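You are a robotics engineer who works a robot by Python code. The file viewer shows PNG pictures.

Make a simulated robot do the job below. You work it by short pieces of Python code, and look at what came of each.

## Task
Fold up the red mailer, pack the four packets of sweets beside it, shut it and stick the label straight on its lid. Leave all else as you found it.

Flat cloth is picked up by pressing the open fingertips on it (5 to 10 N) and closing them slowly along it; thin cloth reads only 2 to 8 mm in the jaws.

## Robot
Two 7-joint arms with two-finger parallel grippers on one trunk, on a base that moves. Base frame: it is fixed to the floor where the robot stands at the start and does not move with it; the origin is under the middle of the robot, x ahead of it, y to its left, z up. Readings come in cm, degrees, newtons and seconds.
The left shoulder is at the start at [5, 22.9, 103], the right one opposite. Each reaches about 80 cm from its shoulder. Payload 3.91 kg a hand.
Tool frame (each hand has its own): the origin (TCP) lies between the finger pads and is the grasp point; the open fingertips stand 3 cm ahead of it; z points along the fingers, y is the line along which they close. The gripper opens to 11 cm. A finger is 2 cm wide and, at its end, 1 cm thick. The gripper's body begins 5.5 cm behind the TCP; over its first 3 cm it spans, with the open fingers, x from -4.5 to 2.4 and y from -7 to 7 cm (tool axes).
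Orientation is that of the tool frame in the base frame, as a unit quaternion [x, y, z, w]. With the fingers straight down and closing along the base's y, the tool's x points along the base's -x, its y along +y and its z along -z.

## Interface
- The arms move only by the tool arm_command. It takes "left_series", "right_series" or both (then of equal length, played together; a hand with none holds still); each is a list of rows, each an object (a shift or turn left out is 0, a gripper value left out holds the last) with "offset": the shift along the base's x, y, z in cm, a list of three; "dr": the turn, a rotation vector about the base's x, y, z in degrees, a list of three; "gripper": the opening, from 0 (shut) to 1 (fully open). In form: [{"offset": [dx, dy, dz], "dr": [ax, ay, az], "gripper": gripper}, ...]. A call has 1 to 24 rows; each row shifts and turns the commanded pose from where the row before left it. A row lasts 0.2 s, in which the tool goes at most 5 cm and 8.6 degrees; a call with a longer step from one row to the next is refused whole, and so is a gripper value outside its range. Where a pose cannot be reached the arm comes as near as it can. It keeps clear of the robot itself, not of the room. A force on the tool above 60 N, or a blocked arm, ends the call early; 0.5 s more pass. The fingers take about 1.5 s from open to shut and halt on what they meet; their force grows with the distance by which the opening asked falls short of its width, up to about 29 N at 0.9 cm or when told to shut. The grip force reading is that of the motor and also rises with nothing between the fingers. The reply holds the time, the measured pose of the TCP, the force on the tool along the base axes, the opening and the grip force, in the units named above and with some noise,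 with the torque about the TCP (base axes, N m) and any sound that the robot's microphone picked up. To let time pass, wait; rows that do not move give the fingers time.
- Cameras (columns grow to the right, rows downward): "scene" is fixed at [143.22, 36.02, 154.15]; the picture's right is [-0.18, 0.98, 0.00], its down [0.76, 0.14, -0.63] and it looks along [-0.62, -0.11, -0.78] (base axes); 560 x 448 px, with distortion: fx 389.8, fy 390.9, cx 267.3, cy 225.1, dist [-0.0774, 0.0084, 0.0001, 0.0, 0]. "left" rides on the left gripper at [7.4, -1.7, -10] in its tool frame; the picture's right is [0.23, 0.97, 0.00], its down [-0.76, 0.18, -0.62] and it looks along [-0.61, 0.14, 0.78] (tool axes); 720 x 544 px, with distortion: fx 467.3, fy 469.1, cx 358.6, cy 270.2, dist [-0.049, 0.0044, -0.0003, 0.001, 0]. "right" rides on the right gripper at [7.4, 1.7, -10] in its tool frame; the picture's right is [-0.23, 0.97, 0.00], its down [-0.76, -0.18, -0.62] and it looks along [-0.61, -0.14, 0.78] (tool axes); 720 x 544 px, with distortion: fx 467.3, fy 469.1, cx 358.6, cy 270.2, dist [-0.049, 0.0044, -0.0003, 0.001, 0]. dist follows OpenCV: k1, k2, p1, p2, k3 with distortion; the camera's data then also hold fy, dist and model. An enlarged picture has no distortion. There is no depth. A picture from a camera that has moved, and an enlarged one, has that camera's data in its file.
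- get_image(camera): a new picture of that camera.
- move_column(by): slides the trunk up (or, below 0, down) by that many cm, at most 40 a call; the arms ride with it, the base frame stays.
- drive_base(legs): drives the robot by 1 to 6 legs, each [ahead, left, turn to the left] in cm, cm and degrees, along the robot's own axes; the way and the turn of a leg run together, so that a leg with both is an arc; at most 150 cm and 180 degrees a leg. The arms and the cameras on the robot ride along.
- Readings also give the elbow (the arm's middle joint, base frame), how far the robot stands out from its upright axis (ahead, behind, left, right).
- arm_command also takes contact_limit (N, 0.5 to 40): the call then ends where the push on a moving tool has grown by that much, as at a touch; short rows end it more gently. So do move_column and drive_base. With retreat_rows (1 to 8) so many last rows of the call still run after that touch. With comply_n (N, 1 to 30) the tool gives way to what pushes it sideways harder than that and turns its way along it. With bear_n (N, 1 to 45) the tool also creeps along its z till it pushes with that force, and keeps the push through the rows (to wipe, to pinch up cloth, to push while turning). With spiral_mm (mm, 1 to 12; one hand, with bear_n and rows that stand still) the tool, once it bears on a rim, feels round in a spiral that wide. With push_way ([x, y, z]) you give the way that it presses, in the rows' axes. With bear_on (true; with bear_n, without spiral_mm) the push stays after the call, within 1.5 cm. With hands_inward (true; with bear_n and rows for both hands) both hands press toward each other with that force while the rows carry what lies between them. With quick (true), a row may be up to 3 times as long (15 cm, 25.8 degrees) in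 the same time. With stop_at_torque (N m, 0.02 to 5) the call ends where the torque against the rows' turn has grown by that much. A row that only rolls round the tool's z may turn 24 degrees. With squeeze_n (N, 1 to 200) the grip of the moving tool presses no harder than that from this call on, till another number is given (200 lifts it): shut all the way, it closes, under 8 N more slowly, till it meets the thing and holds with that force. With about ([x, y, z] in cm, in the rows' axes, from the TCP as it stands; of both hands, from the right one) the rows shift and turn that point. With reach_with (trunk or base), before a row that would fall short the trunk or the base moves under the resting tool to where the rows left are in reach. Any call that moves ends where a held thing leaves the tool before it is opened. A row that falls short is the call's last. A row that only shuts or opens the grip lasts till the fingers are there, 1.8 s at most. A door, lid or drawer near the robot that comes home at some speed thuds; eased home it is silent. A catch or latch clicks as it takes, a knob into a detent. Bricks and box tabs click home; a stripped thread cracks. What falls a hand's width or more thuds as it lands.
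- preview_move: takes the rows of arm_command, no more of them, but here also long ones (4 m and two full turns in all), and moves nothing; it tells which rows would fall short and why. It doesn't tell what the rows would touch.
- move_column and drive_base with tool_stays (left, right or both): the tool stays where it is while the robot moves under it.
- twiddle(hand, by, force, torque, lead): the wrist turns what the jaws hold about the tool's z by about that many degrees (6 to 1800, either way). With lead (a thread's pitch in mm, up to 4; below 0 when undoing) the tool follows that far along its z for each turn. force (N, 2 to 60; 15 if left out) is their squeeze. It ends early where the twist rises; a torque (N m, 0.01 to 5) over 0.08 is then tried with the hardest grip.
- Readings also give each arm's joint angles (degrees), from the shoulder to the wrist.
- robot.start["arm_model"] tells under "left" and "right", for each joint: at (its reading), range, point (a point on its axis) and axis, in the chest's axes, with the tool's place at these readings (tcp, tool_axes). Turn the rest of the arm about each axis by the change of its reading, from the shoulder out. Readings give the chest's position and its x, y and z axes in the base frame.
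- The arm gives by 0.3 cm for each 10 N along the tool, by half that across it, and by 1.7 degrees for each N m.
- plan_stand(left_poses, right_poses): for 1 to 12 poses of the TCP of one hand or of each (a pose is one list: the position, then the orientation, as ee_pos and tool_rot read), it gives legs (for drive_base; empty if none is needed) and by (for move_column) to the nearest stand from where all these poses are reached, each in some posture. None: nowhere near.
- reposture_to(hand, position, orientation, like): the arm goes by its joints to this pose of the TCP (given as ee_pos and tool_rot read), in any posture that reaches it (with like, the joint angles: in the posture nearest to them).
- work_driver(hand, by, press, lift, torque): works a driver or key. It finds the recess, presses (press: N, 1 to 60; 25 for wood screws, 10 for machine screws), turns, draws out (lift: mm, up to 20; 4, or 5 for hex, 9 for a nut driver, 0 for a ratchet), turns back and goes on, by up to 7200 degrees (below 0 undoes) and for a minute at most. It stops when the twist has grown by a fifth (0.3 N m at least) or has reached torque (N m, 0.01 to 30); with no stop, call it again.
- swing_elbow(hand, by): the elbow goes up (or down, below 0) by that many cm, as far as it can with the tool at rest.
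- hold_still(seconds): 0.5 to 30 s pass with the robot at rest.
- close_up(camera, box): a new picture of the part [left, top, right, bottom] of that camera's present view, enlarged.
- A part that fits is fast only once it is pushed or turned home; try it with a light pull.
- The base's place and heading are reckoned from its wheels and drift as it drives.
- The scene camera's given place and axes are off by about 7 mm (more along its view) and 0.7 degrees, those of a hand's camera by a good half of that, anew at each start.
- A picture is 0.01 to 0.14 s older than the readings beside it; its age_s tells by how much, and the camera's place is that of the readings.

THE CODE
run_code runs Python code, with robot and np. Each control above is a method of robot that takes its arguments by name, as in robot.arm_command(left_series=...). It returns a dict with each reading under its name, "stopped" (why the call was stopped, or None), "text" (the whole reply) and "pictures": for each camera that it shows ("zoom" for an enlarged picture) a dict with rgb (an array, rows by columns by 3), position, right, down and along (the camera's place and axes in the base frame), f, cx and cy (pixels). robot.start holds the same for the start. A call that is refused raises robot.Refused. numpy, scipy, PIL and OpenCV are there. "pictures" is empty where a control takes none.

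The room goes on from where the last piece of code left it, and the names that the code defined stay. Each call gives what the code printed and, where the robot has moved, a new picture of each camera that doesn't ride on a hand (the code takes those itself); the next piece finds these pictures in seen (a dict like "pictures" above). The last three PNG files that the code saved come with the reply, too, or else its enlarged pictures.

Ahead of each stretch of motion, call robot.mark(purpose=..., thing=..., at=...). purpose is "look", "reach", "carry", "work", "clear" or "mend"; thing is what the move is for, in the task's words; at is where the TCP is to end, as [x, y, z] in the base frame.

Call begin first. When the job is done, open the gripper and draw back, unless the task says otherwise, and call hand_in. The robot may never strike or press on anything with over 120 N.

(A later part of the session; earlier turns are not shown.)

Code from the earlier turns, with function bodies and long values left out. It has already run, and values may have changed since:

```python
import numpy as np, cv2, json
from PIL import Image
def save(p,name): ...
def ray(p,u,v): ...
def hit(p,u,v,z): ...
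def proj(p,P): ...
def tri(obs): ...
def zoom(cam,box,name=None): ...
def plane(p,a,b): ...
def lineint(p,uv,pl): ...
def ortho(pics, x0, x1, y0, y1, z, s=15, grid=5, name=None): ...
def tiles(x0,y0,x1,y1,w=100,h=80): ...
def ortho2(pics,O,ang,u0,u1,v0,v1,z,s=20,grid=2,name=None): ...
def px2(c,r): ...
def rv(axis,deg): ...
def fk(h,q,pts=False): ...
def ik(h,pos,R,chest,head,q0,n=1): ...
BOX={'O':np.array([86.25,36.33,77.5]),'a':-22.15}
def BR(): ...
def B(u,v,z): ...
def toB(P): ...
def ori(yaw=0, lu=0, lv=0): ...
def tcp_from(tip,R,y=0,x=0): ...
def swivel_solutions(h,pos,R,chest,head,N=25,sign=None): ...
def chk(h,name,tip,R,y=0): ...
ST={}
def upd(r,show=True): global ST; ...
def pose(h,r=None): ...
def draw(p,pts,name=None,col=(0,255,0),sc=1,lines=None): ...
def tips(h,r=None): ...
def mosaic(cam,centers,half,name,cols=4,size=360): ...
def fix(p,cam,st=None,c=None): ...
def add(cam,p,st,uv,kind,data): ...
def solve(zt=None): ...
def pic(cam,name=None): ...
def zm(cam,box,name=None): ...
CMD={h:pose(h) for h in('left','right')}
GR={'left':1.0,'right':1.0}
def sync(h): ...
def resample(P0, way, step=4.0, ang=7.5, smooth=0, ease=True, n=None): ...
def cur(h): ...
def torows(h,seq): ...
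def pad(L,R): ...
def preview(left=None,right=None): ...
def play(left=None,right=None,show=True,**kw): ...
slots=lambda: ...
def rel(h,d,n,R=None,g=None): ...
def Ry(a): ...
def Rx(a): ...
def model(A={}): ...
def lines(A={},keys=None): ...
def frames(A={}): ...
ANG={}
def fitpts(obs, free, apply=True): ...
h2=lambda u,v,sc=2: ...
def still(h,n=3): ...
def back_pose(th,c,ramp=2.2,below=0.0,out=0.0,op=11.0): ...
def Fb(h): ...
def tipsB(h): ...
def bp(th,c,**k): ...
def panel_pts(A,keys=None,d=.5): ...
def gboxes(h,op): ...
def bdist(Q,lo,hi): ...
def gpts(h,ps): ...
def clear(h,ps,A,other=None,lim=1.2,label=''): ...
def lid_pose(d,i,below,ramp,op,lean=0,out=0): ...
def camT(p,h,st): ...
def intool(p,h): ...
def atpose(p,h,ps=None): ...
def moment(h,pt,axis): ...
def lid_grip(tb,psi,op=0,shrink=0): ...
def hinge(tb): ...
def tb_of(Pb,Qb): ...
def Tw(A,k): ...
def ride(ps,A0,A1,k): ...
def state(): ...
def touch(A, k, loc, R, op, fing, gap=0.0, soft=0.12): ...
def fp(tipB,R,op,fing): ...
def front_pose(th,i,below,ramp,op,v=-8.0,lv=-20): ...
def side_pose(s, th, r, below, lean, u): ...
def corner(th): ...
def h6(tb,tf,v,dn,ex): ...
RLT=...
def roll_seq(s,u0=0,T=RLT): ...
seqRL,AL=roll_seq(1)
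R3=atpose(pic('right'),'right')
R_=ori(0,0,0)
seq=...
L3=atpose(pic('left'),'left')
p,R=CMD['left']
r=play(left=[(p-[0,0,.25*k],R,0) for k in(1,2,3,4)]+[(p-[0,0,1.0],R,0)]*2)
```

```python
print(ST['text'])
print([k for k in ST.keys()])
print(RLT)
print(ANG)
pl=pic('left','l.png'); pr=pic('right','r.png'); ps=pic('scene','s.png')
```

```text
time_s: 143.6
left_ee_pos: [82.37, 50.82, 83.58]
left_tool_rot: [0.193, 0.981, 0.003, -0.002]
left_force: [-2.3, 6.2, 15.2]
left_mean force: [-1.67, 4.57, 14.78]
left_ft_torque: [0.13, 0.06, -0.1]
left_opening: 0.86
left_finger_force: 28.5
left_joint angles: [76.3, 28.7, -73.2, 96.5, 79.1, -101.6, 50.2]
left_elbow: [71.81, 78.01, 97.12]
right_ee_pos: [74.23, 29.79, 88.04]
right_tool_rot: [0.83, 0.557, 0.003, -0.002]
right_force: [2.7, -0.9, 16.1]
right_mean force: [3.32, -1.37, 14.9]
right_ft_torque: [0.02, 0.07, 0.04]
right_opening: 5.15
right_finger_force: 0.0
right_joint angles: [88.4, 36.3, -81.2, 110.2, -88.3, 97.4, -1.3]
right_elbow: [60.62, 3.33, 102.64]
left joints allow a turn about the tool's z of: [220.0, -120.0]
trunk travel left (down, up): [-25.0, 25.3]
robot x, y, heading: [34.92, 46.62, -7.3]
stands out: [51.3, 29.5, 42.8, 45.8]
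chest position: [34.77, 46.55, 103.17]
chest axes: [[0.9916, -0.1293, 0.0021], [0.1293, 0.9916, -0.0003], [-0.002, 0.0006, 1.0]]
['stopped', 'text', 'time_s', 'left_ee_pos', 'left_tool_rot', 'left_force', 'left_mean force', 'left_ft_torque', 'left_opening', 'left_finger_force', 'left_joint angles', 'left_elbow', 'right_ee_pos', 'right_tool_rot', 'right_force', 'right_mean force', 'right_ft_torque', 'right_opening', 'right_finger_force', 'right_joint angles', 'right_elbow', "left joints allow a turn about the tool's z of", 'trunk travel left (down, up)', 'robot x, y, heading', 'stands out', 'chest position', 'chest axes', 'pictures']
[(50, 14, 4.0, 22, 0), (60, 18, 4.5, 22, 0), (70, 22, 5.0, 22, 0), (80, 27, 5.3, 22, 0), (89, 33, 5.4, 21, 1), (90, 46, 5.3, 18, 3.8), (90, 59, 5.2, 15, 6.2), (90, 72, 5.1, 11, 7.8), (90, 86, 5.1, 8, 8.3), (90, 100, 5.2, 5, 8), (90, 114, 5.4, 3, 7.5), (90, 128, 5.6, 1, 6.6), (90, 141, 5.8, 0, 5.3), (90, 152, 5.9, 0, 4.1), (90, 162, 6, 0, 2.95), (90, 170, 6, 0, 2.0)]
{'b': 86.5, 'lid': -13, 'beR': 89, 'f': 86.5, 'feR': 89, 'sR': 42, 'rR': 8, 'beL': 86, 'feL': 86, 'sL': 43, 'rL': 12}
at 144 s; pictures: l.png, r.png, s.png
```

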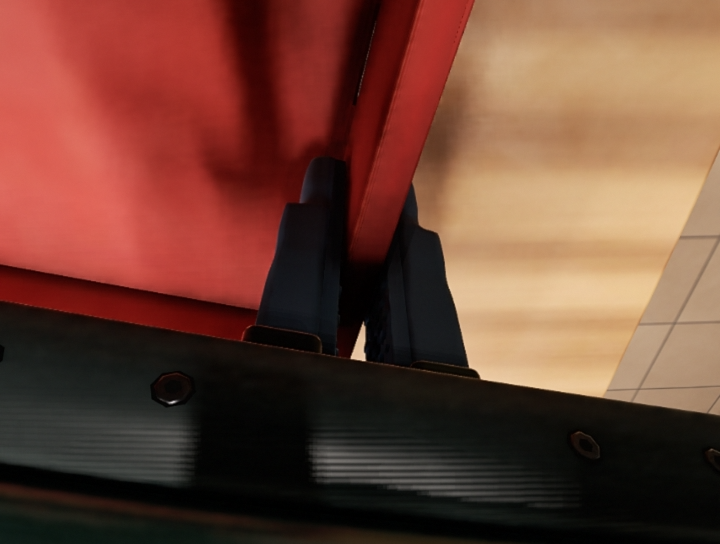

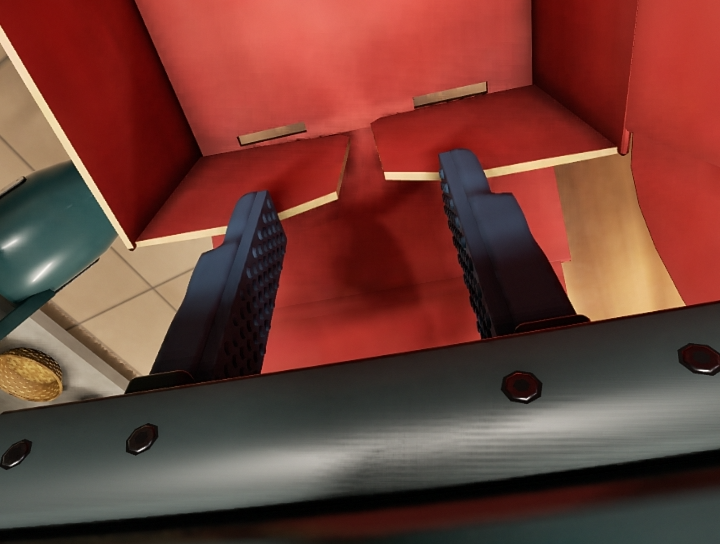

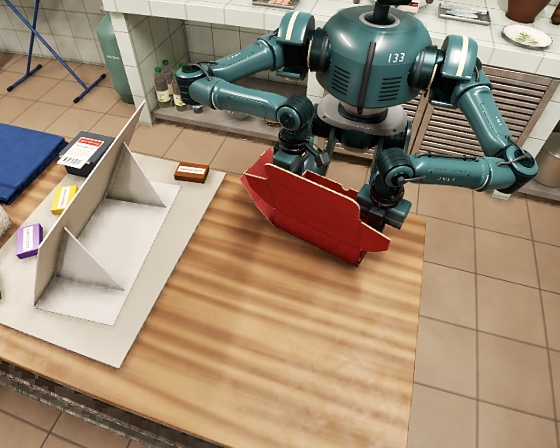

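```python
z=zm('left',[300,0,460,120],'z1.png')
z2=zm('left',[280,0,520,280],'z2.png')
print(z['position'],toB(z['position']))
```

```text
[75.52 51.83 93.13] [-6.97  9.71 14.83]
at 144 s; pictures: z1.png, z2.png
```

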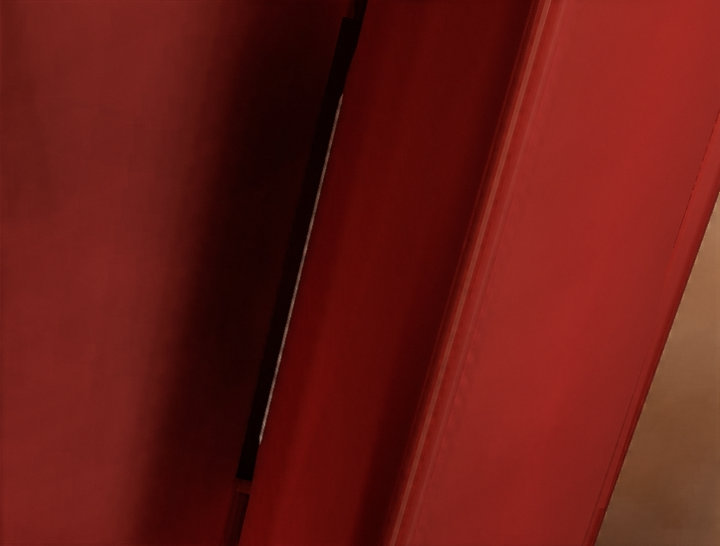

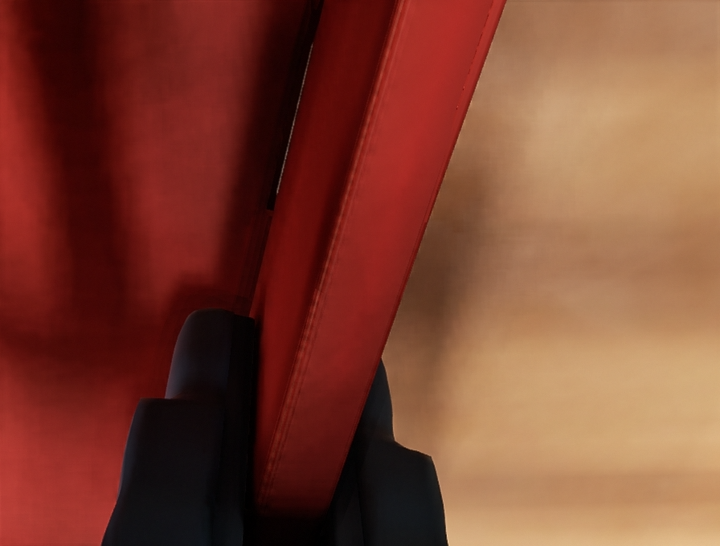

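```python
z=zm('left',[310,0,430,120])
im=(255*np.clip(z['rgb']/255.*1.6,0,1)**0.5).astype(np.uint8)
zz=dict(z); zz['rgb']=im
Image.fromarray(im).save('z1.png')
A=dict(ANG); A.update(sL=90,rL=180,feL=90,beL=90)
draw(zz,None,'z2.png',lines=lines(A,['slotL-1','slotL1']))
print(z['rgb'].shape)
print(model(A)['iL'].round(2), model(A)['sL'].round(2))
```

```text
(546, 720, 3)
[[-7.1  11.06  7.13]
 [-6.82 11.06  0.18]
 [ 6.82 11.06  0.18]
 [ 7.1  11.06  7.13]
 [-7.1  11.06  7.13]] [[-7.5  11.4  -0.1 ]
 [-7.5  11.4   7.13]
 [ 7.52 11.4   7.13]
 [ 7.52 11.4  -0.1 ]
 [-7.5  11.4  -0.1 ]]
at 144 s; pictures: z1.png, z2.png
```

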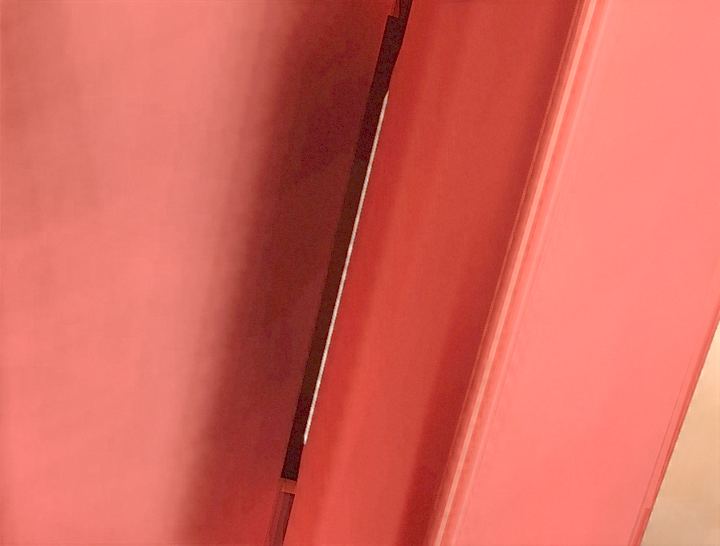

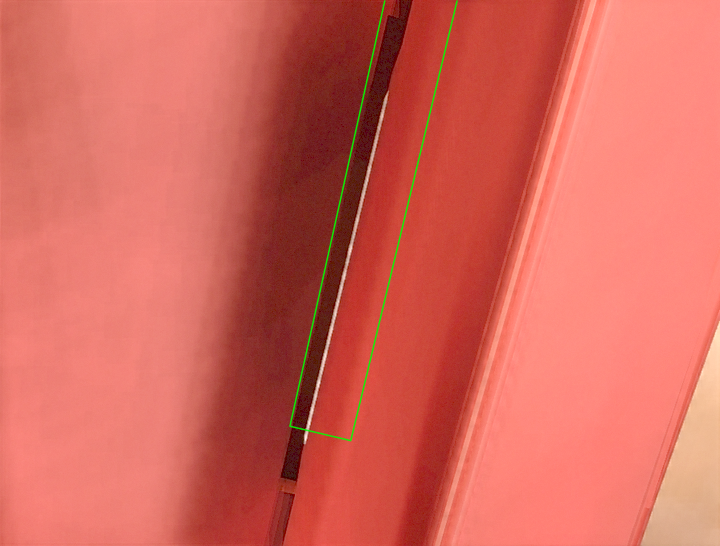

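```python
z0=BOX['O'][2]
def hB(p,u,v,zb): return toB(hit(p,u,v,z0+zb))
im=zz['rgb']
a=cv2.resize(im[0:130,340:470],None,fx=4,fy=4,interpolation=cv2.INTER_CUBIC); b=cv2.resize(im[416:546,240:370],None,fx=4,fy=4,interpolation=cv2.INTER_CUBIC)
Image.fromarray(np.hstack([a,b])).save('z1.png')
s1=hB(z,388,15,0); s2=hB(z,279,492,0); print(s1,s2,(s1+s2)/2)
print('bottom far',hB(z,282,479,-.28))
for h_ in(-.28,-.14,0,.14,.28,.5):
    t1=hB(z,387,92,h_); t2=hB(z,305,442,h_); print(h_,t1.round(2),t2.round(2),((t1+t2)/2).round(3))
for h_ in (7.2,7.4,7.6):
    print(h_,[hB(z,*q,h_).round(2) for q in [(572,0),(592,0),(425,546),(445,546),(640,546),(657,546)]])
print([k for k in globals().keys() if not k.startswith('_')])
```

```text
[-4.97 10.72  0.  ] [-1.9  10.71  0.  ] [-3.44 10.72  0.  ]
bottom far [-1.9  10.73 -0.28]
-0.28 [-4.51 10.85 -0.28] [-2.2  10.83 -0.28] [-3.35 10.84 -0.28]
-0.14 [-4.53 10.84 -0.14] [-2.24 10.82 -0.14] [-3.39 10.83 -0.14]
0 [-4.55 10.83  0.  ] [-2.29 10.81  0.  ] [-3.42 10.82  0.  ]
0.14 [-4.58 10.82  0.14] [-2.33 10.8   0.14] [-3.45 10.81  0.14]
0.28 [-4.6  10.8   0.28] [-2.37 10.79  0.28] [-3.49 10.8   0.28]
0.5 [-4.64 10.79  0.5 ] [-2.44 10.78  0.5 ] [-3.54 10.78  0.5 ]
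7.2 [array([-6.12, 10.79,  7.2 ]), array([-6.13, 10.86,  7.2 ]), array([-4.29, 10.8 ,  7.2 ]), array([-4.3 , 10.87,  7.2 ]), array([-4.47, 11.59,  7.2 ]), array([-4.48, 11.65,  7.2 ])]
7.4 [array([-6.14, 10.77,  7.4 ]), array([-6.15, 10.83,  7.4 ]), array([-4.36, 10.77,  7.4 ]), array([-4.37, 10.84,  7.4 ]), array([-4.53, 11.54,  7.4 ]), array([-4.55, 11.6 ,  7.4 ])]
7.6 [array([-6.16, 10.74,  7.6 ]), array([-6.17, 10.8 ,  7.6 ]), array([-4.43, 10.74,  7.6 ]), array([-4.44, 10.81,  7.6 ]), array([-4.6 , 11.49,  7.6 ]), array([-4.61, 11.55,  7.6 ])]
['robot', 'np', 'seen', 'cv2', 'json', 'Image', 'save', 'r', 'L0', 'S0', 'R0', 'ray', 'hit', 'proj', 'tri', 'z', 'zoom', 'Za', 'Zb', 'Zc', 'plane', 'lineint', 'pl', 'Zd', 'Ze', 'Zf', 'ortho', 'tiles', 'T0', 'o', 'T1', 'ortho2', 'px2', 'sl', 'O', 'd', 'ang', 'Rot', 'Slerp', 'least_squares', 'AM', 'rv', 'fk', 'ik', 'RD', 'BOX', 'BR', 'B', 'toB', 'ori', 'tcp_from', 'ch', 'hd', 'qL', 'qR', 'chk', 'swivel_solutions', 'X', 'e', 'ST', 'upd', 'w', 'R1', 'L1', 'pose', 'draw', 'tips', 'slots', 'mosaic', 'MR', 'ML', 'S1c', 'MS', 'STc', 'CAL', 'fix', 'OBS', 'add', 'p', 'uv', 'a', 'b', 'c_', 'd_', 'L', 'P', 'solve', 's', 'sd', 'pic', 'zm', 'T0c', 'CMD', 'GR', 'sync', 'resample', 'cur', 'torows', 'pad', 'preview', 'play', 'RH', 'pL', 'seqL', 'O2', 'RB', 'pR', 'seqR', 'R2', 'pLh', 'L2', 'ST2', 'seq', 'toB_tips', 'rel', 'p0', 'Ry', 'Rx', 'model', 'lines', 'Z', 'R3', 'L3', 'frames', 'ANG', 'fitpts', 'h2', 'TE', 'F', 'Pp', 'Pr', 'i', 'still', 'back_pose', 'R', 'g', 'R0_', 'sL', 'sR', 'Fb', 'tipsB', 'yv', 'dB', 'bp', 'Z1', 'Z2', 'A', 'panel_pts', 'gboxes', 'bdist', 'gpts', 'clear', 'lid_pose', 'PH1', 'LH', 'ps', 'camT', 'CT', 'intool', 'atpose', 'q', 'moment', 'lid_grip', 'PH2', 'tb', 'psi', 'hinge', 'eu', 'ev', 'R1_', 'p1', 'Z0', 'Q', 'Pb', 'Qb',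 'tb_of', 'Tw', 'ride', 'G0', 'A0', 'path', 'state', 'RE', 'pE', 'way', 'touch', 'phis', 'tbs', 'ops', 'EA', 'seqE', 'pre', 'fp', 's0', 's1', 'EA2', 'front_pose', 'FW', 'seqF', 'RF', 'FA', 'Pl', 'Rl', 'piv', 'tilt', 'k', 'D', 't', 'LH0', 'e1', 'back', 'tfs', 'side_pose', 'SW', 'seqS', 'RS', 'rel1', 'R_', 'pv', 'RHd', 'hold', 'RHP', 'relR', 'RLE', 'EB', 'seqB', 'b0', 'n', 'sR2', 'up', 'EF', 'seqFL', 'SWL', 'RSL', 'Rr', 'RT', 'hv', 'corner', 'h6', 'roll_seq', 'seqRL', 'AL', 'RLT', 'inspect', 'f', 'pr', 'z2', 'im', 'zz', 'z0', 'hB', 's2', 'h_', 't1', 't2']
at 144 s; pictures: z1.png
```

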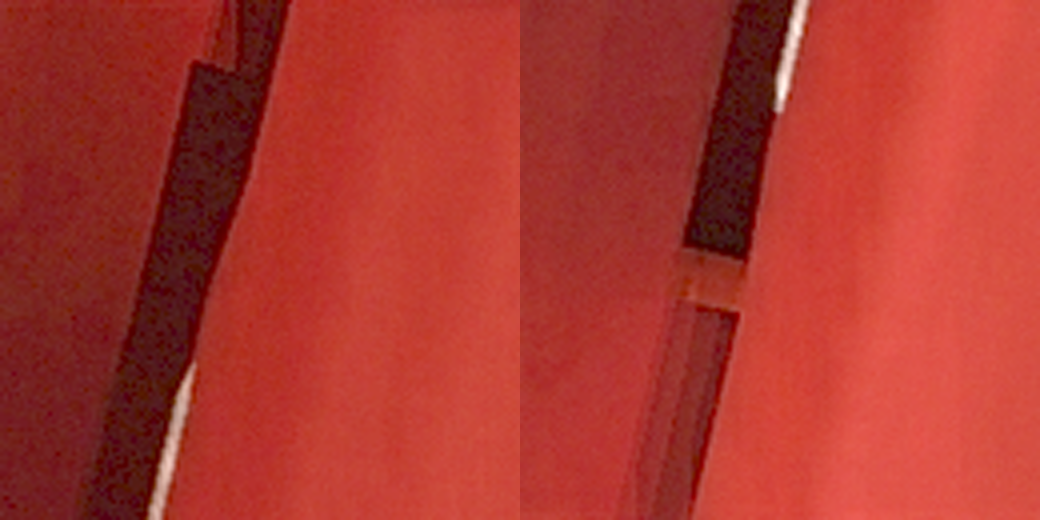

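```python
KNOWN=set(ST.keys())|{'left_mean force','right_mean force'}
def upd(r,show=True):
    global ST
    ST=r
    new={k:v for k,v in r.items() if k not in KNOWN and 'joints allow' not in k}
    if new: print('NEW',r['time_s'],new)
    if show:
        print('t',r['time_s'],'stopped',r['stopped'])
        for h in ('left','right'):
            print(h,'pos',r[h+'_ee_pos'],'box',toB(r[h+'_ee_pos']).round(2),'F',r[h+'_force'],'T',r[h+'_ft_torque'],'open',r[h+'_opening'],r[h+'_finger_force'],'q',r[h+'_joint angles'])
    extra=[l for l in r['text'].split('\n') if not l.startswith(('left_','right_','time_s','trunk travel','robot x','stands out','chest','left joints','right joints'))]
    if extra: print(extra)
    return r
zr=zm('right',[220,30,520,255],'z1.png')
ANG.update(sL=90,rL=180,feL=90,beL=90)
draw(pr,None,'r.png',lines=lines(ANG),sc=1.5)
draw(ps_:=pic('scene'),None,'s.png',lines=lines(ANG),sc=2)
```

```text
at 144 s; pictures: z1.png, r.png, s.png
```

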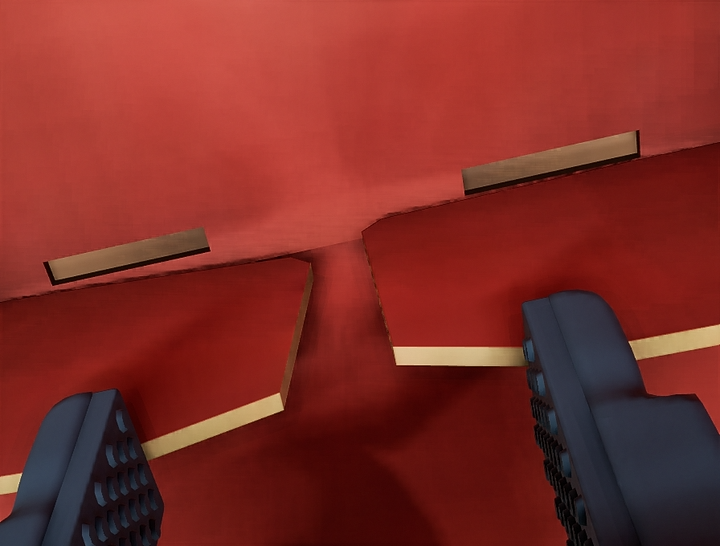

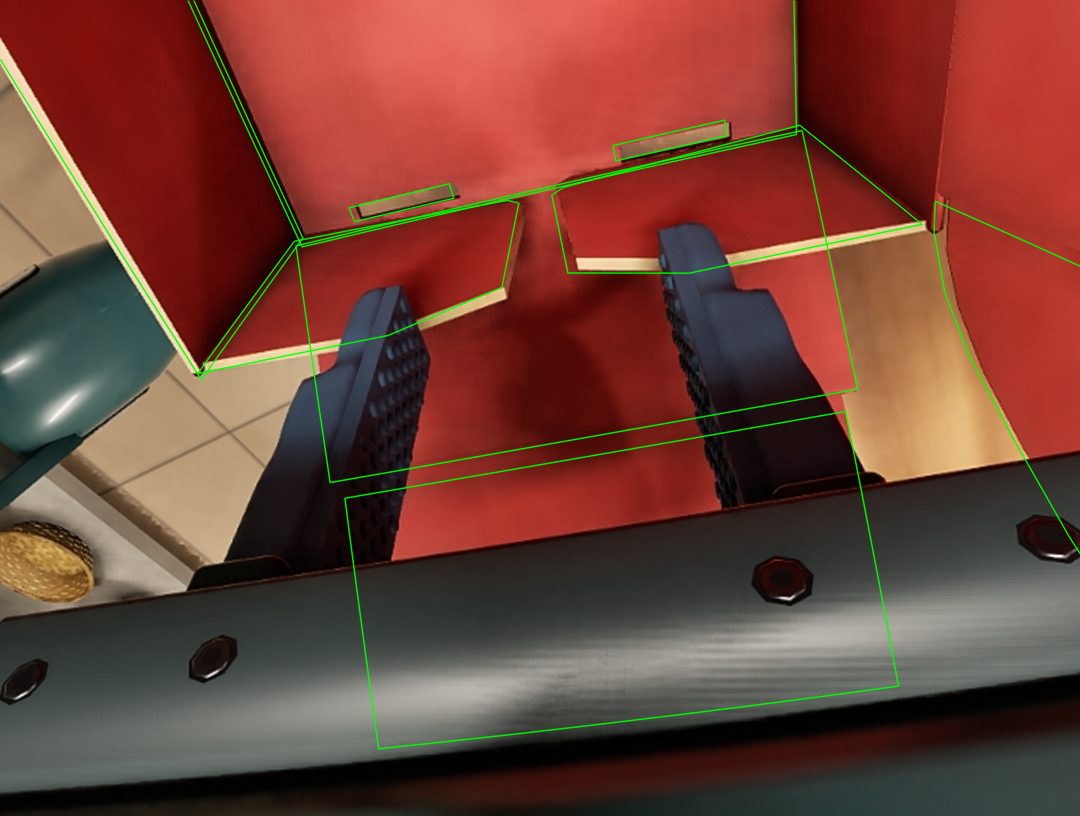

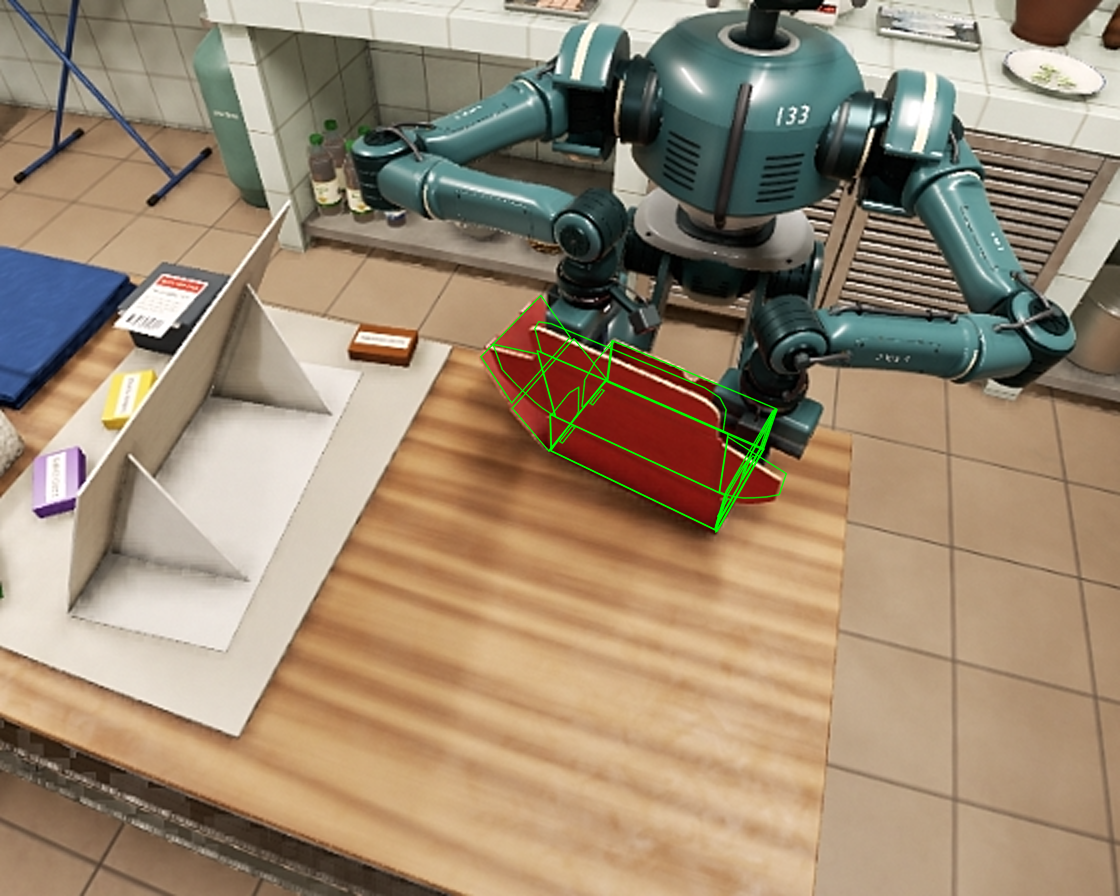

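```python
obs=[(zr,(43,262),'base',(-5.45,-10.68)),(zr,(204,228),'base',(-2.37,-10.68)),(zr,(462,168),'base',(2.37,-10.68)),(zr,(639,130),'base',(5.45,-10.68)),
     (z,(388,15),'base',(-5.45,10.68)),(z,(279,492),'base',(-2.37,10.68))]
fitpts(obs,['x','y','a'])
print(BOX)
RLT2=RLT[:12]+[(90,141,5.6,0,5.2),(90,152,5.4,0,3.85),(90,162,5.1,0,2.75),(90,170,4.9,0,1.85)]
seqRR,AR=roll_seq(-1,0,RLT2)
Pl=pose('left'); OL=(Pl[0],Pl[1],.08)
for p_,A in zip(seqRR,AR):
    clear('right',p_,A,OL,lim=.7,label='%s op %.1f outer finger v %.1f'%(toB(p_[0]).round(2),p_[2]*11,toB(p_[0]+p_[1]@np.array([0,-p_[2]*5.5,3]))[1]))
P0=pose('right'); print(toB(P0[0]),toB(CMD['right'][0]))
```

```text
{'x': np.float64(78.64), 'y': np.float64(40.06), 'a': np.float64(-22.72)} res [0.02 0.05 0.01 0.03 0.01 0.04]
{'O': array([78.64, 40.06, 78.3 ]), 'a': np.float64(-22.71720671893884)}
[  0.   -20.31  11.86] op 0.0 outer finger v -19.2 zmin 8.7 f+/iR -0.00; F+/iR -0.26
[  0.   -18.37  13.48] op 0.0 outer finger v -17.2 zmin 10.3 f+/iR 0.24; F+/iR 0.33
[  0.   -16.01  14.68] op 0.0 outer finger v -14.9 zmin 11.5 f+/iR 0.23
[  0.   -13.29  15.12] op 0.0 outer finger v -12.2 zmin 12.0 f+/iR 0.25
[  0.   -11.14  14.62] op 1.0 outer finger v -10.5 zmin 11.3 f+/iR 0.33
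[ -0.   -11.16  13.44] op 3.8 outer finger v -12.0 zmin 9.7 f+/iR 0.29
[  0.   -11.42  12.34] op 6.2 outer finger v -13.6 zmin 8.4 f+/iR 0.28
[  0.   -11.43  11.41] op 7.8 outer finger v -14.7 zmin 7.5 f+/iR 0.29
[ -0.   -10.92  10.42] op 8.3 outer finger v -14.6 zmin 6.7 f+/iR 0.30
[ -0.   -10.29   9.4 ] op 8.0 outer finger v -14.0 zmin 6.0 f+/iR 0.29
[ 0.   -9.97  8.19] op 7.5 outer finger v -13.6 zmin 4.9 f+/iR 0.31
[-0.   -9.85  7.  ] op 6.6 outer finger v -13.1 zmin 3.9 f+/iR 0.41
[-0.   -9.94  6.07] op 5.2 outer finger v -12.5 zmin 3.1 f+/iR 0.41
[  0.   -10.22   5.57] op 3.9 outer finger v -12.1 zmin 2.6 f+/iR 0.33
[ -0.   -10.6    5.42] op 2.8 outer finger v -12.0 zmin 2.4 f+/iR 0.29; f-/sR 0.58; F-/sR 0.58
[  0.   -10.87   5.38] op 1.9 outer finger v -11.8 zmin 2.4 f+/iR 0.36; f-/feR 0.62; f-/beR 0.62; f-/sR 0.39; F-/feR 0.62; F-/beR 0.62; F-/sR 0.39
[ -0.11 -11.17   9.74] [ -0.12 -11.16   9.17]
at 144 s; pictures: none, as the robot has not moved
```

```python
pC,RC=CMD['right']
way=[(pC+[0,0,3.6],RC,GR['right']),(B(0,-14,14.6),ori(-65,0,-6),.3),(B(0,-21,16),ori(-30,0,-14),.1),(B(0,-25,14.5),ori(-8,0,-20),0),(B(0,-24.6,11.2),ori(0,0,-22),0)]
seq=resample(cur('right'),way,step=3,smooth=1)
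for p_ in seq: clear('right',p_,ANG,OL,lim=1.0,label=str(toB(p_[0]).round(1)))
preview(None,seq)
preview(None,resample(cur('right'),way,step=4.5,ang=8.4,ease=False)[-14:][::2]+seqRR) if False else None
```

```text
[ -0.1 -11.2  10.8] zmin 7.8 f-/feR 0.96
[ -0.1 -11.5  12.5] zmin 9.4 
[ -0.1 -12.2  13.4] zmin 10.4 
[ -0. -13.  14.] zmin 10.8 
[ -0.  -13.9  14.4] zmin 11.3 
[ -0.  -15.1  14.8] zmin 11.6 
[ -0.  -16.5  15.1] zmin 11.8 
[ -0.  -17.9  15.4] zmin 12.0 
[  0.  -19.3  15.7] zmin 12.3 
[ -0.  -20.7  15.8] zmin 12.4 
[  0.  -22.   15.6] zmin 12.2 
[  0.  -23.3  15.1] zmin 11.8 
[  0.  -24.3  14.3] zmin 11.0 
[  0.  -24.7  12.8] zmin 9.6 f+/iR 0.99
[ -0.  -24.6  11.2] zmin 8.0 
preview: every row is in reach
at 144 s; pictures: scene
```

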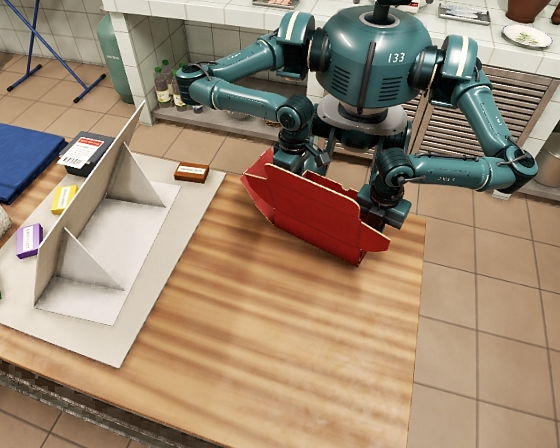

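```python
robot.mark(purpose='reach',thing='right side wall of the red mailer',at=[float(x) for x in seq[-1][0]])
r=play(None,seq)
pr=pic('right','r0.png')
robot.mark(purpose='work',thing='right side wall of the red mailer',at=[float(x) for x in seqRR[8][0]])
s1=resample(cur('right'),[seqRR[0]],step=2.0,ease=False)+seqRR[1:9]
r=play(None,s1)
pr=pic('right'); A=dict(AR[8]); draw(pr,None,'r.png',lines=lines(A,['sR','iR','f','b','feR','beR']))
```

```text
t 147.6 stopped None
left pos [82.38, 50.81, 83.58] box [-0.71 11.36  5.28] F [-2.3, 4.8, 15.3] T [0.13, 0.04, -0.1] open 0.86 28.6 q [76.3, 28.7, -73.2, 96.6, 79.1, -101.6, 50.2]
right pos [69.23, 17.36, 89.42] box [  0.08 -24.57  11.12] F [0.2, -0.5, -0.8] T [0.01, 0.0, -0.03] open 0.01 22.8 q [73.8, 73.8, -64.2, 123.8, -79.0, 81.7, -115.2]
  err right [ 0.08  0.03 -0.08] [-0.7 -0.1 -0.1]
t 150.2 stopped None
left pos [82.38, 50.8, 83.58] box [-0.7  11.35  5.28] F [-1.4, 4.4, 14.4] T [0.1, 0.05, -0.13] open 0.86 28.9 q [77.2, 28.8, -74.1, 96.6, 79.9, -101.1, 50.4]
right pos [74.27, 29.94, 88.86] box [ -0.13 -11.02  10.56] F [-0.7, 0.1, 1.0] T [0.09, -0.02, 0.06] open 8.34 0.1 q [85.0, 39.5, -75.7, 112.9, -89.2, 94.5, -91.4]
  err right [-0.13 -0.1   0.14] [-0.8 -0.2 -0.3]
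at 150 s; pictures: scene, r0.png, r.png
```

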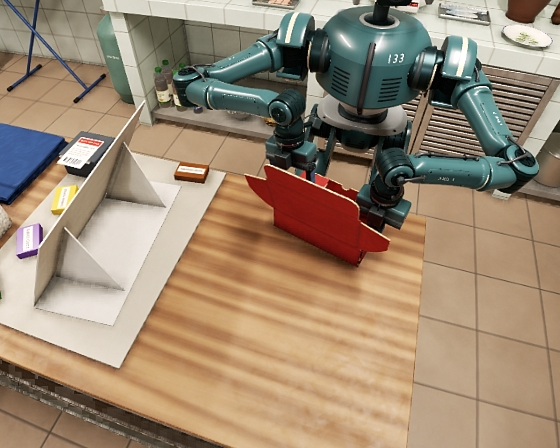

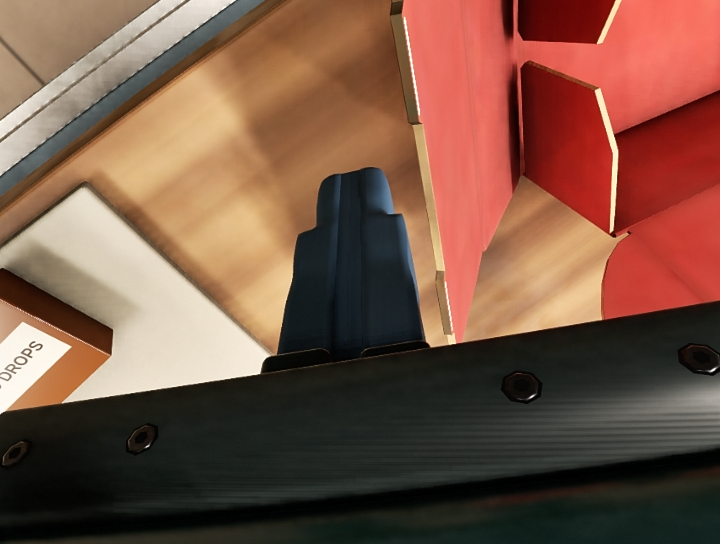

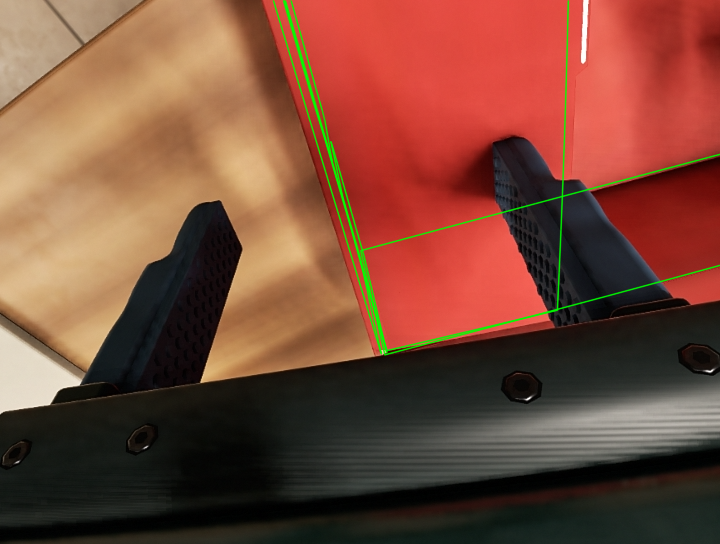

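```python
robot.mark(purpose='work',thing='right side wall of the red mailer',at=[float(x) for x in seqRR[-1][0]])
r=play(None,seqRR[9:])
pr=pic('right'); A=dict(AR[-1]); draw(pr,None,'r.png',lines=lines(A,['sR','iR','slotR1','slotR-1']))
zm('right',[220,0,460,180],'z1.png');
```

```text
t 152.0 stopped None
left pos [82.39, 50.79, 83.58] box [-0.69 11.35  5.28] F [-1.3, 2.9, 14.6] T [0.06, 0.06, -0.09] open 0.86 28.4 q [77.2, 28.8, -74.1, 96.6, 79.9, -101.0, 50.3]
right pos [74.31, 30.22, 83.51] box [ -0.2  -10.75   5.21] F [2.3, 5.5, 4.1] T [0.41, -0.2, -0.04] open 2.11 7.2 q [82.1, 35.7, -81.7, 110.4, -94.8, 95.3, -90.7]
  err right [-0.2   0.12 -0.17] [ 0.5 -0.1 -0. ]
at 152 s; pictures: scene, r.png, z1.png
```

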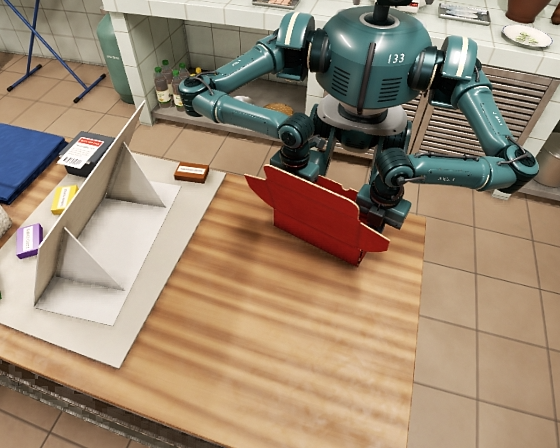

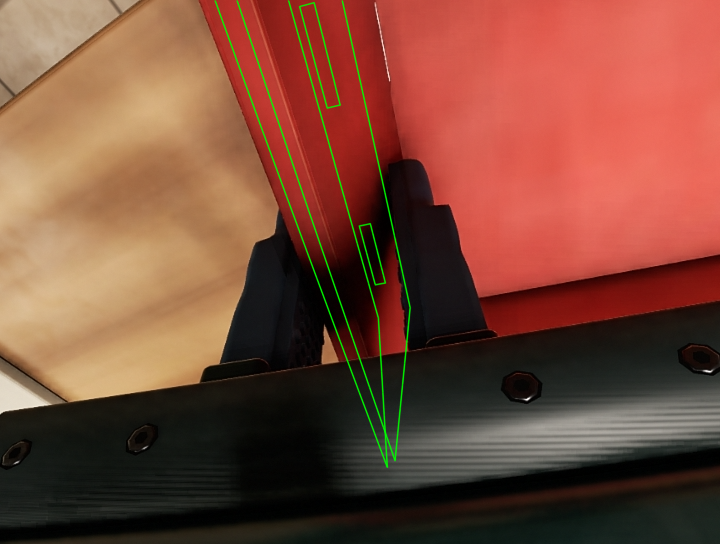

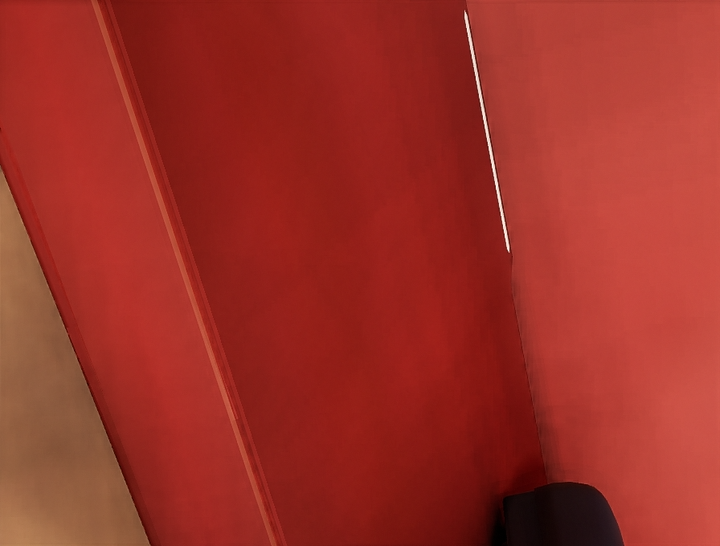

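```python
R0_=ori(0)
sq=[(B(0,-11.0,5.5),R0_,1.4/11),(B(0,-11.15,5.55),R0_,.9/11),(B(0,-11.22,5.55),R0_,.3/11),(B(0,-11.22,5.5),R0_,0),(B(0,-11.22,5.5),R0_,0),(B(0,-11.22,5.5),R0_,0)]
robot.mark(purpose='work',thing='right inner wall of the red mailer',at=[float(x) for x in sq[-1][0]])
r=play(None,sq)
print(r['text'])
pr=pic('right'); A=dict(ANG,sR=90,rR=180); draw(pr,None,'r.png',lines=lines(A,['slotR1','slotR-1']))
def bright(p,name,g=.55,k=1.4):
    q=dict(p); q['rgb']=(255*np.clip(p['rgb']/255.*k,0,1)**g).astype(np.uint8); Image.fromarray(q['rgb']).save(name); return q
zR=bright(zm('right',[240,0,400,120]),'z1.png')
```

```text
t 153.8 stopped None
left pos [82.39, 50.77, 83.58] box [-0.68 11.33  5.28] F [-0.5, 3.9, 13.9] T [0.1, 0.07, -0.08] open 0.86 28.2 q [77.2, 28.8, -74.1, 96.5, 79.9, -101.0, 50.3]
right pos [74.32, 29.71, 83.77] box [  0.01 -11.21   5.47] F [1.1, 2.2, 7.5] T [0.08, -0.04, -0.05] open 0.88 16.0 q [82.3, 36.4, -81.6, 110.8, -94.5, 95.9, -91.0]
  err right [ 0.01  0.01 -0.03] [-0.1 -0.2  0.1]
time_s: 153.8
left_ee_pos: [82.39, 50.77, 83.58]
left_tool_rot: [0.194, 0.981, 0.002, -0.002]
left_force: [-0.5, 3.9, 13.9]
left_mean force: [-1.27, 2.53, 14.42]
left_ft_torque: [0.1, 0.07, -0.08]
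left_opening: 0.86
left_finger_force: 28.2
left_joint angles: [77.2, 28.8, -74.1, 96.5, 79.9, -101.0, 50.3]
left_elbow: [71.96, 78.41, 97.35]
right_ee_pos: [74.32, 29.71, 83.77]
right_tool_rot: [0.196, 0.981, -0.001, 0.002]
right_force: [1.1, 2.2, 7.5]
right_mean force: [1.32, 1.54, 5.87]
right_ft_torque: [0.08, -0.04, -0.05]
right_opening: 0.88
right_finger_force: 16.0
right_joint angles: [82.3, 36.4, -81.6, 110.8, -94.5, 95.9, -91.0]
right_elbow: [60.84, 3.14, 99.7]
right joints allow a turn about the tool's z of: [260.0, -80.0]
trunk travel left (down, up): [-25.0, 25.3]
robot x, y, heading: [34.92, 46.62, -7.3]
stands out: [51.3, 29.5, 42.8, 45.8]
chest position: [34.87, 46.52, 103.06]
chest axes: [[0.9916, -0.1292, 0.0016], [0.1292, 0.9916, -0.0003], [-0.0015, 0.0005, 1.0]]
at 154 s; pictures: scene, r.png, z1.png
```

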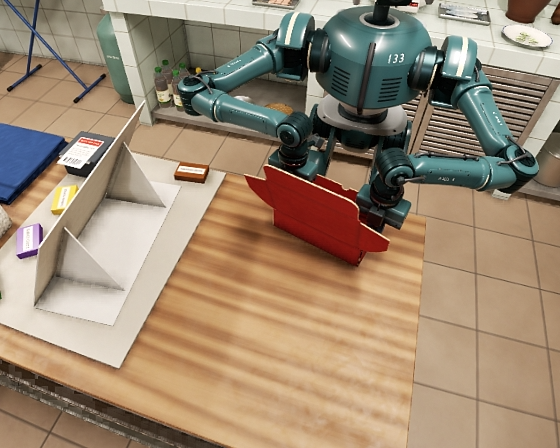

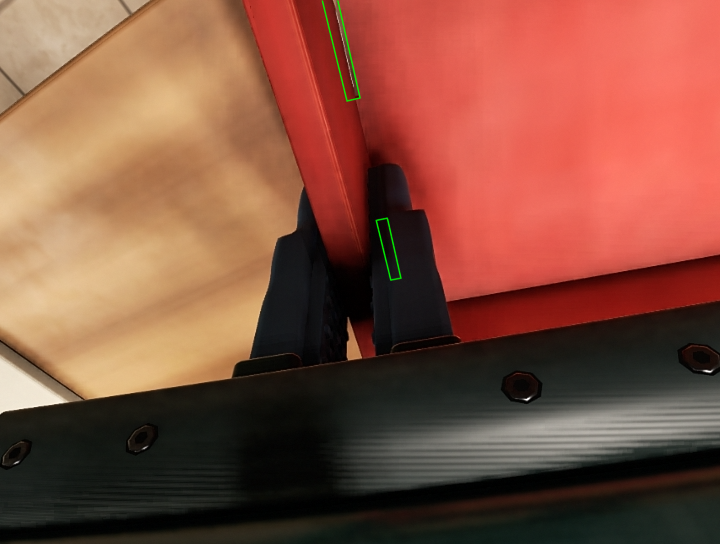

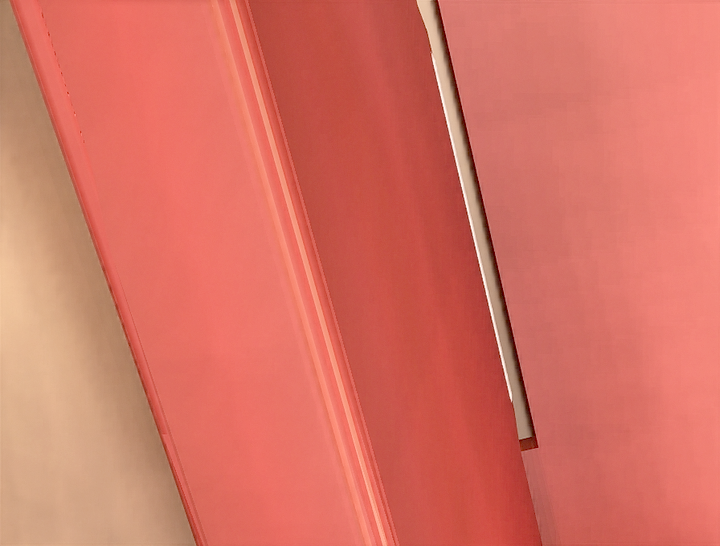

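```python
p_,R_=CMD['right']
robot.mark(purpose='work',thing='right inner wall of the red mailer',at=[float(x) for x in p_])
r=play(None,[(p_,R_,1.6/11)]*3)
pr=pic('right','r.png')
zR2=bright(zm('right',[240,0,400,120]),'z1.png')
```

```text
t 155.7 stopped None
left pos [82.39, 50.77, 83.58] box [-0.68 11.33  5.28] F [-1.8, 2.7, 14.2] T [0.11, 0.05, -0.14] open 0.86 29.0 q [77.2, 28.8, -74.1, 96.6, 79.9, -101.0, 50.3]
right pos [74.22, 29.73, 83.8] box [ -0.09 -11.23   5.5 ] F [1.1, 1.0, 0.7] T [0.03, -0.04, -0.01] open 1.59 0.5 q [82.3, 36.3, -81.6, 110.8, -94.6, 95.8, -90.9]
  err right [-0.09 -0.01  0.  ] [ 0.  -0.2  0.1]
at 156 s; pictures: scene, r.png, z1.png
```

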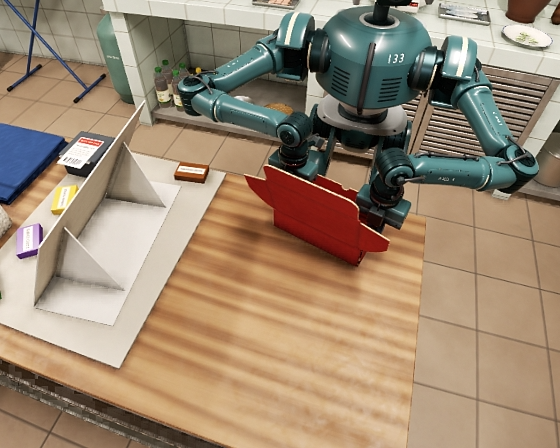

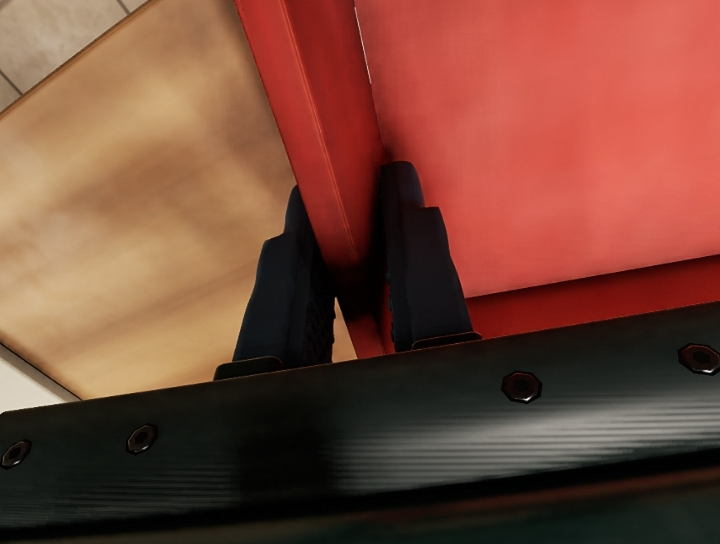

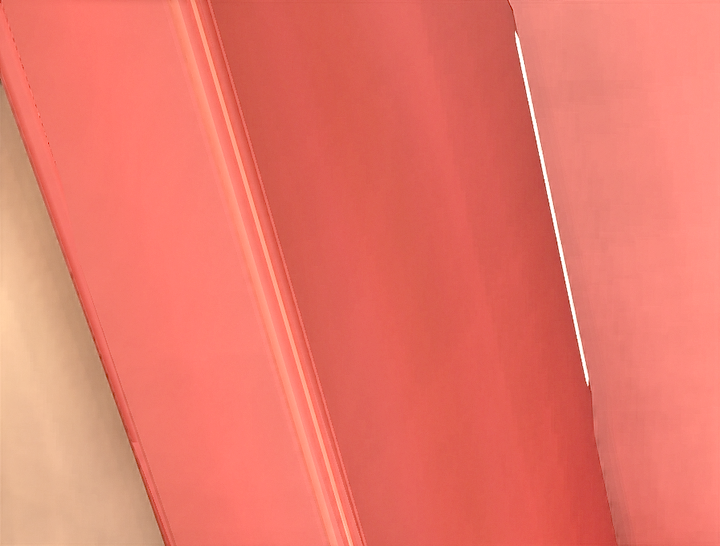

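```python
Pr,Qr=pose('right')
for uv in [(100,396),(360,357),(620,317)]:
    o,w=ray(pr,*uv); o=Qr.T@(o-Pr); w=Qr.T@w
    print([(o+w*(zt-o[2])/w[2]).round(2) for zt in(-5.5,-6)])
def heel(s,lean,ztop,utip=1.5,op=.7):
    R=ori(0,-lean,0); c,sn=np.cos(np.radians(lean)),np.sin(np.radians(lean))
    ztip=ztop-(8.5*c-1.4*sn)
    return (B(utip,s*11.22,ztip)-R@np.array([1,0,3.]),R,op/11)
A=dict(ANG,sR=90,rR=180,feR=90,beR=90)
for zt in (8.4,7.6,7.3):
    h_=heel(-1,32,zt); clear('right',h_,A,OL,lim=1.0,label=str(toB(h_[0]).round(2)))
seq=resample(cur('right'),[heel(-1,32,8.5,op=1.2),heel(-1,32,8.3,op=.65)],step=2)
for p_ in seq: print(toB(p_[0]).round(2),round(p_[2]*11,2), toB(p_[0]+p_[1]@np.array([2.4,0,-5.5])).round(2))
preview(None,seq+[heel(-1,32,6.3)])
```

```text
[array([ 2.15, -3.67, -5.5 ]), array([ 2.71, -3.07, -6.  ])]
[array([ 2.14,  0.57, -5.5 ]), array([ 2.71,  0.69, -6.  ])]
[array([ 2.11,  4.16, -5.5 ]), array([ 2.68,  3.88, -6.  ])]
[  0.76 -11.22   5.01] zmin 1.9 f+/feR 0.80; f+/beR 0.30; f+/sR 0.53; f+/iR 0.19; f-/feR 0.85; f-/beR 0.40; f-/sR 0.17; f-/iR 0.51; F+/feR 0.30; F+/beR 0.30; F+/sR 0.53; F+/iR 0.19; F-/feR 0.40; F-/beR 0.40; F-/sR 0.17; F-/iR 0.51
[  0.76 -11.22   4.21] zmin 1.1 f+/feR 0.73; f+/beR 0.30; f+/sR 0.53; f+/iR 0.19; f-/feR 0.77; f-/beR 0.40; f-/sR 0.17; f-/iR 0.51; F+/feR 0.30; F+/beR 0.30; F+/sR 0.53; F+/iR 0.19; F-/feR 0.40; F-/beR 0.40; F-/sR 0.17; F-/iR 0.51; body/feR 0.76; body/sR 0.51; body/iR 0.53
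[  0.76 -11.22   3.91] zmin 0.8 f+/base 0.85; f+/feR 0.77; f+/beR 0.30; f+/sR 0.53; f+/iR 0.19; f-/base 0.84; f-/feR 0.81; f-/beR 0.40; f-/sR 0.17; f-/iR 0.51; F+/feR 0.30; F+/beR 0.30; F+/sR 0.53; F+/iR 0.19; F-/feR 0.40; F-/beR 0.40; F-/sR 0.17; F-/iR 0.51; body/feR 0.47; body/sR 0.26; body/iR 0.28
[  0.08 -11.22   5.46] 1.56 [ -2.63 -11.22  10.81]
[  0.23 -11.22   5.38] 1.48 [ -3.07 -11.22  10.39]
[  0.39 -11.22   5.3 ] 1.4 [ -3.47 -11.22   9.9 ]
[  0.54 -11.22   5.22] 1.31 [ -3.81 -11.22   9.35]
[  0.7  -11.22   5.14] 1.23 [ -4.1  -11.22   8.75]
[  0.76 -11.22   4.91] 0.65 [ -4.19 -11.22   8.3 ]
preview: every row is in reach
at 156 s; pictures: scene
```

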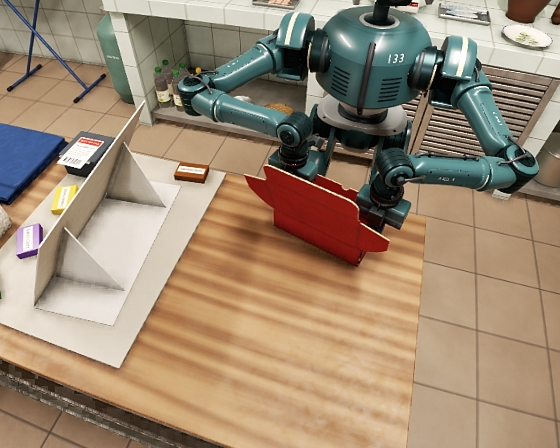

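```python
LE=34
seq=resample(cur('right'),[heel(-1,LE,8.3,op=1.6)],step=2); seq=[(a,b,None) for a,b,c in seq]
seq[-1]=(seq[-1][0],seq[-1][1],.65/11); seq+= [seq[-1]]*2
robot.mark(purpose='work',thing='top of the right wall of the red mailer',at=[float(x) for x in heel(-1,LE,7.2)[0]])
r=play(None,seq)
pr=pic('right','r0.png')
dn=resample(cur('right'),[heel(-1,LE,6.0,op=.65)],n=8,ease=False); dn=[(a,b,None) for a,b,c in dn]
r=play(None,dn,contact_limit=24)
Pr,Qr=pose('right'); print('heel',toB(Pr+Qr@np.array([2.3,0,-5.6])).round(2),'tip',toB(Pr+Qr@np.array([1,0,3])).round(2))
pr=pic('right','r.png')
```

```text
t 157.3 stopped None
left pos [82.38, 50.53, 83.7] box [-0.6 11.1  5.4] F [-0.7, 1.8, 14.8] T [0.06, 0.06, 0.0] open 0.86 28.5 q [77.2, 28.8, -74.1, 96.5, 79.9, -100.9, 50.6]
right pos [74.83, 29.39, 83.28] box [  0.6  -11.31   4.98] F [-1.5, -0.8, 3.4] T [0.14, 0.2, 0.28] open 0.92 9.1 q [84.3, 34.9, -92.8, 128.1, -129.7, 98.7, -73.3]
  err right [-0.05 -0.09 -0.1 ] [-0.1  0.1  0. ]
NEW 159.8 {'heard': 'click, click', 'stopped in row 8 (right hand)': "the force on the tool changed by as much as was asked; the commanded pose now lies on the row's line, as far along as the tool got"}
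t 159.8 stopped stopped in row 8 (right hand): the force on the tool changed by as much as was asked; the commanded pose now lies on the row's line, as far along as the tool got
left pos [82.68, 50.64, 83.7] box [-0.36 11.32  5.4 ] F [1.0, 0.6, 0.0] T [-0.11, -0.1, 0.02] open 0.86 28.6 q [77.3, 28.8, -74.0, 96.3, 79.9, -101.0, 50.2]
right pos [74.94, 29.52, 81.99] box [  0.65 -11.15   3.69] F [-0.4, -1.4, 2.3] T [0.31, 0.3, 0.34] open 0.93 9.3 q [83.2, 34.8, -94.0, 127.4, -131.1, 97.7, -73.3]
['heard: click, click', "stopped in row 8 (right hand): the force on the tool changed by as much as was asked; the commanded pose now lies on the row's line, as far along as the tool got"]
heel [ -4.36 -11.15   7.08] tip [  1.48 -11.16   0.64]
at 160 s; pictures: scene, r0.png, r.png
```

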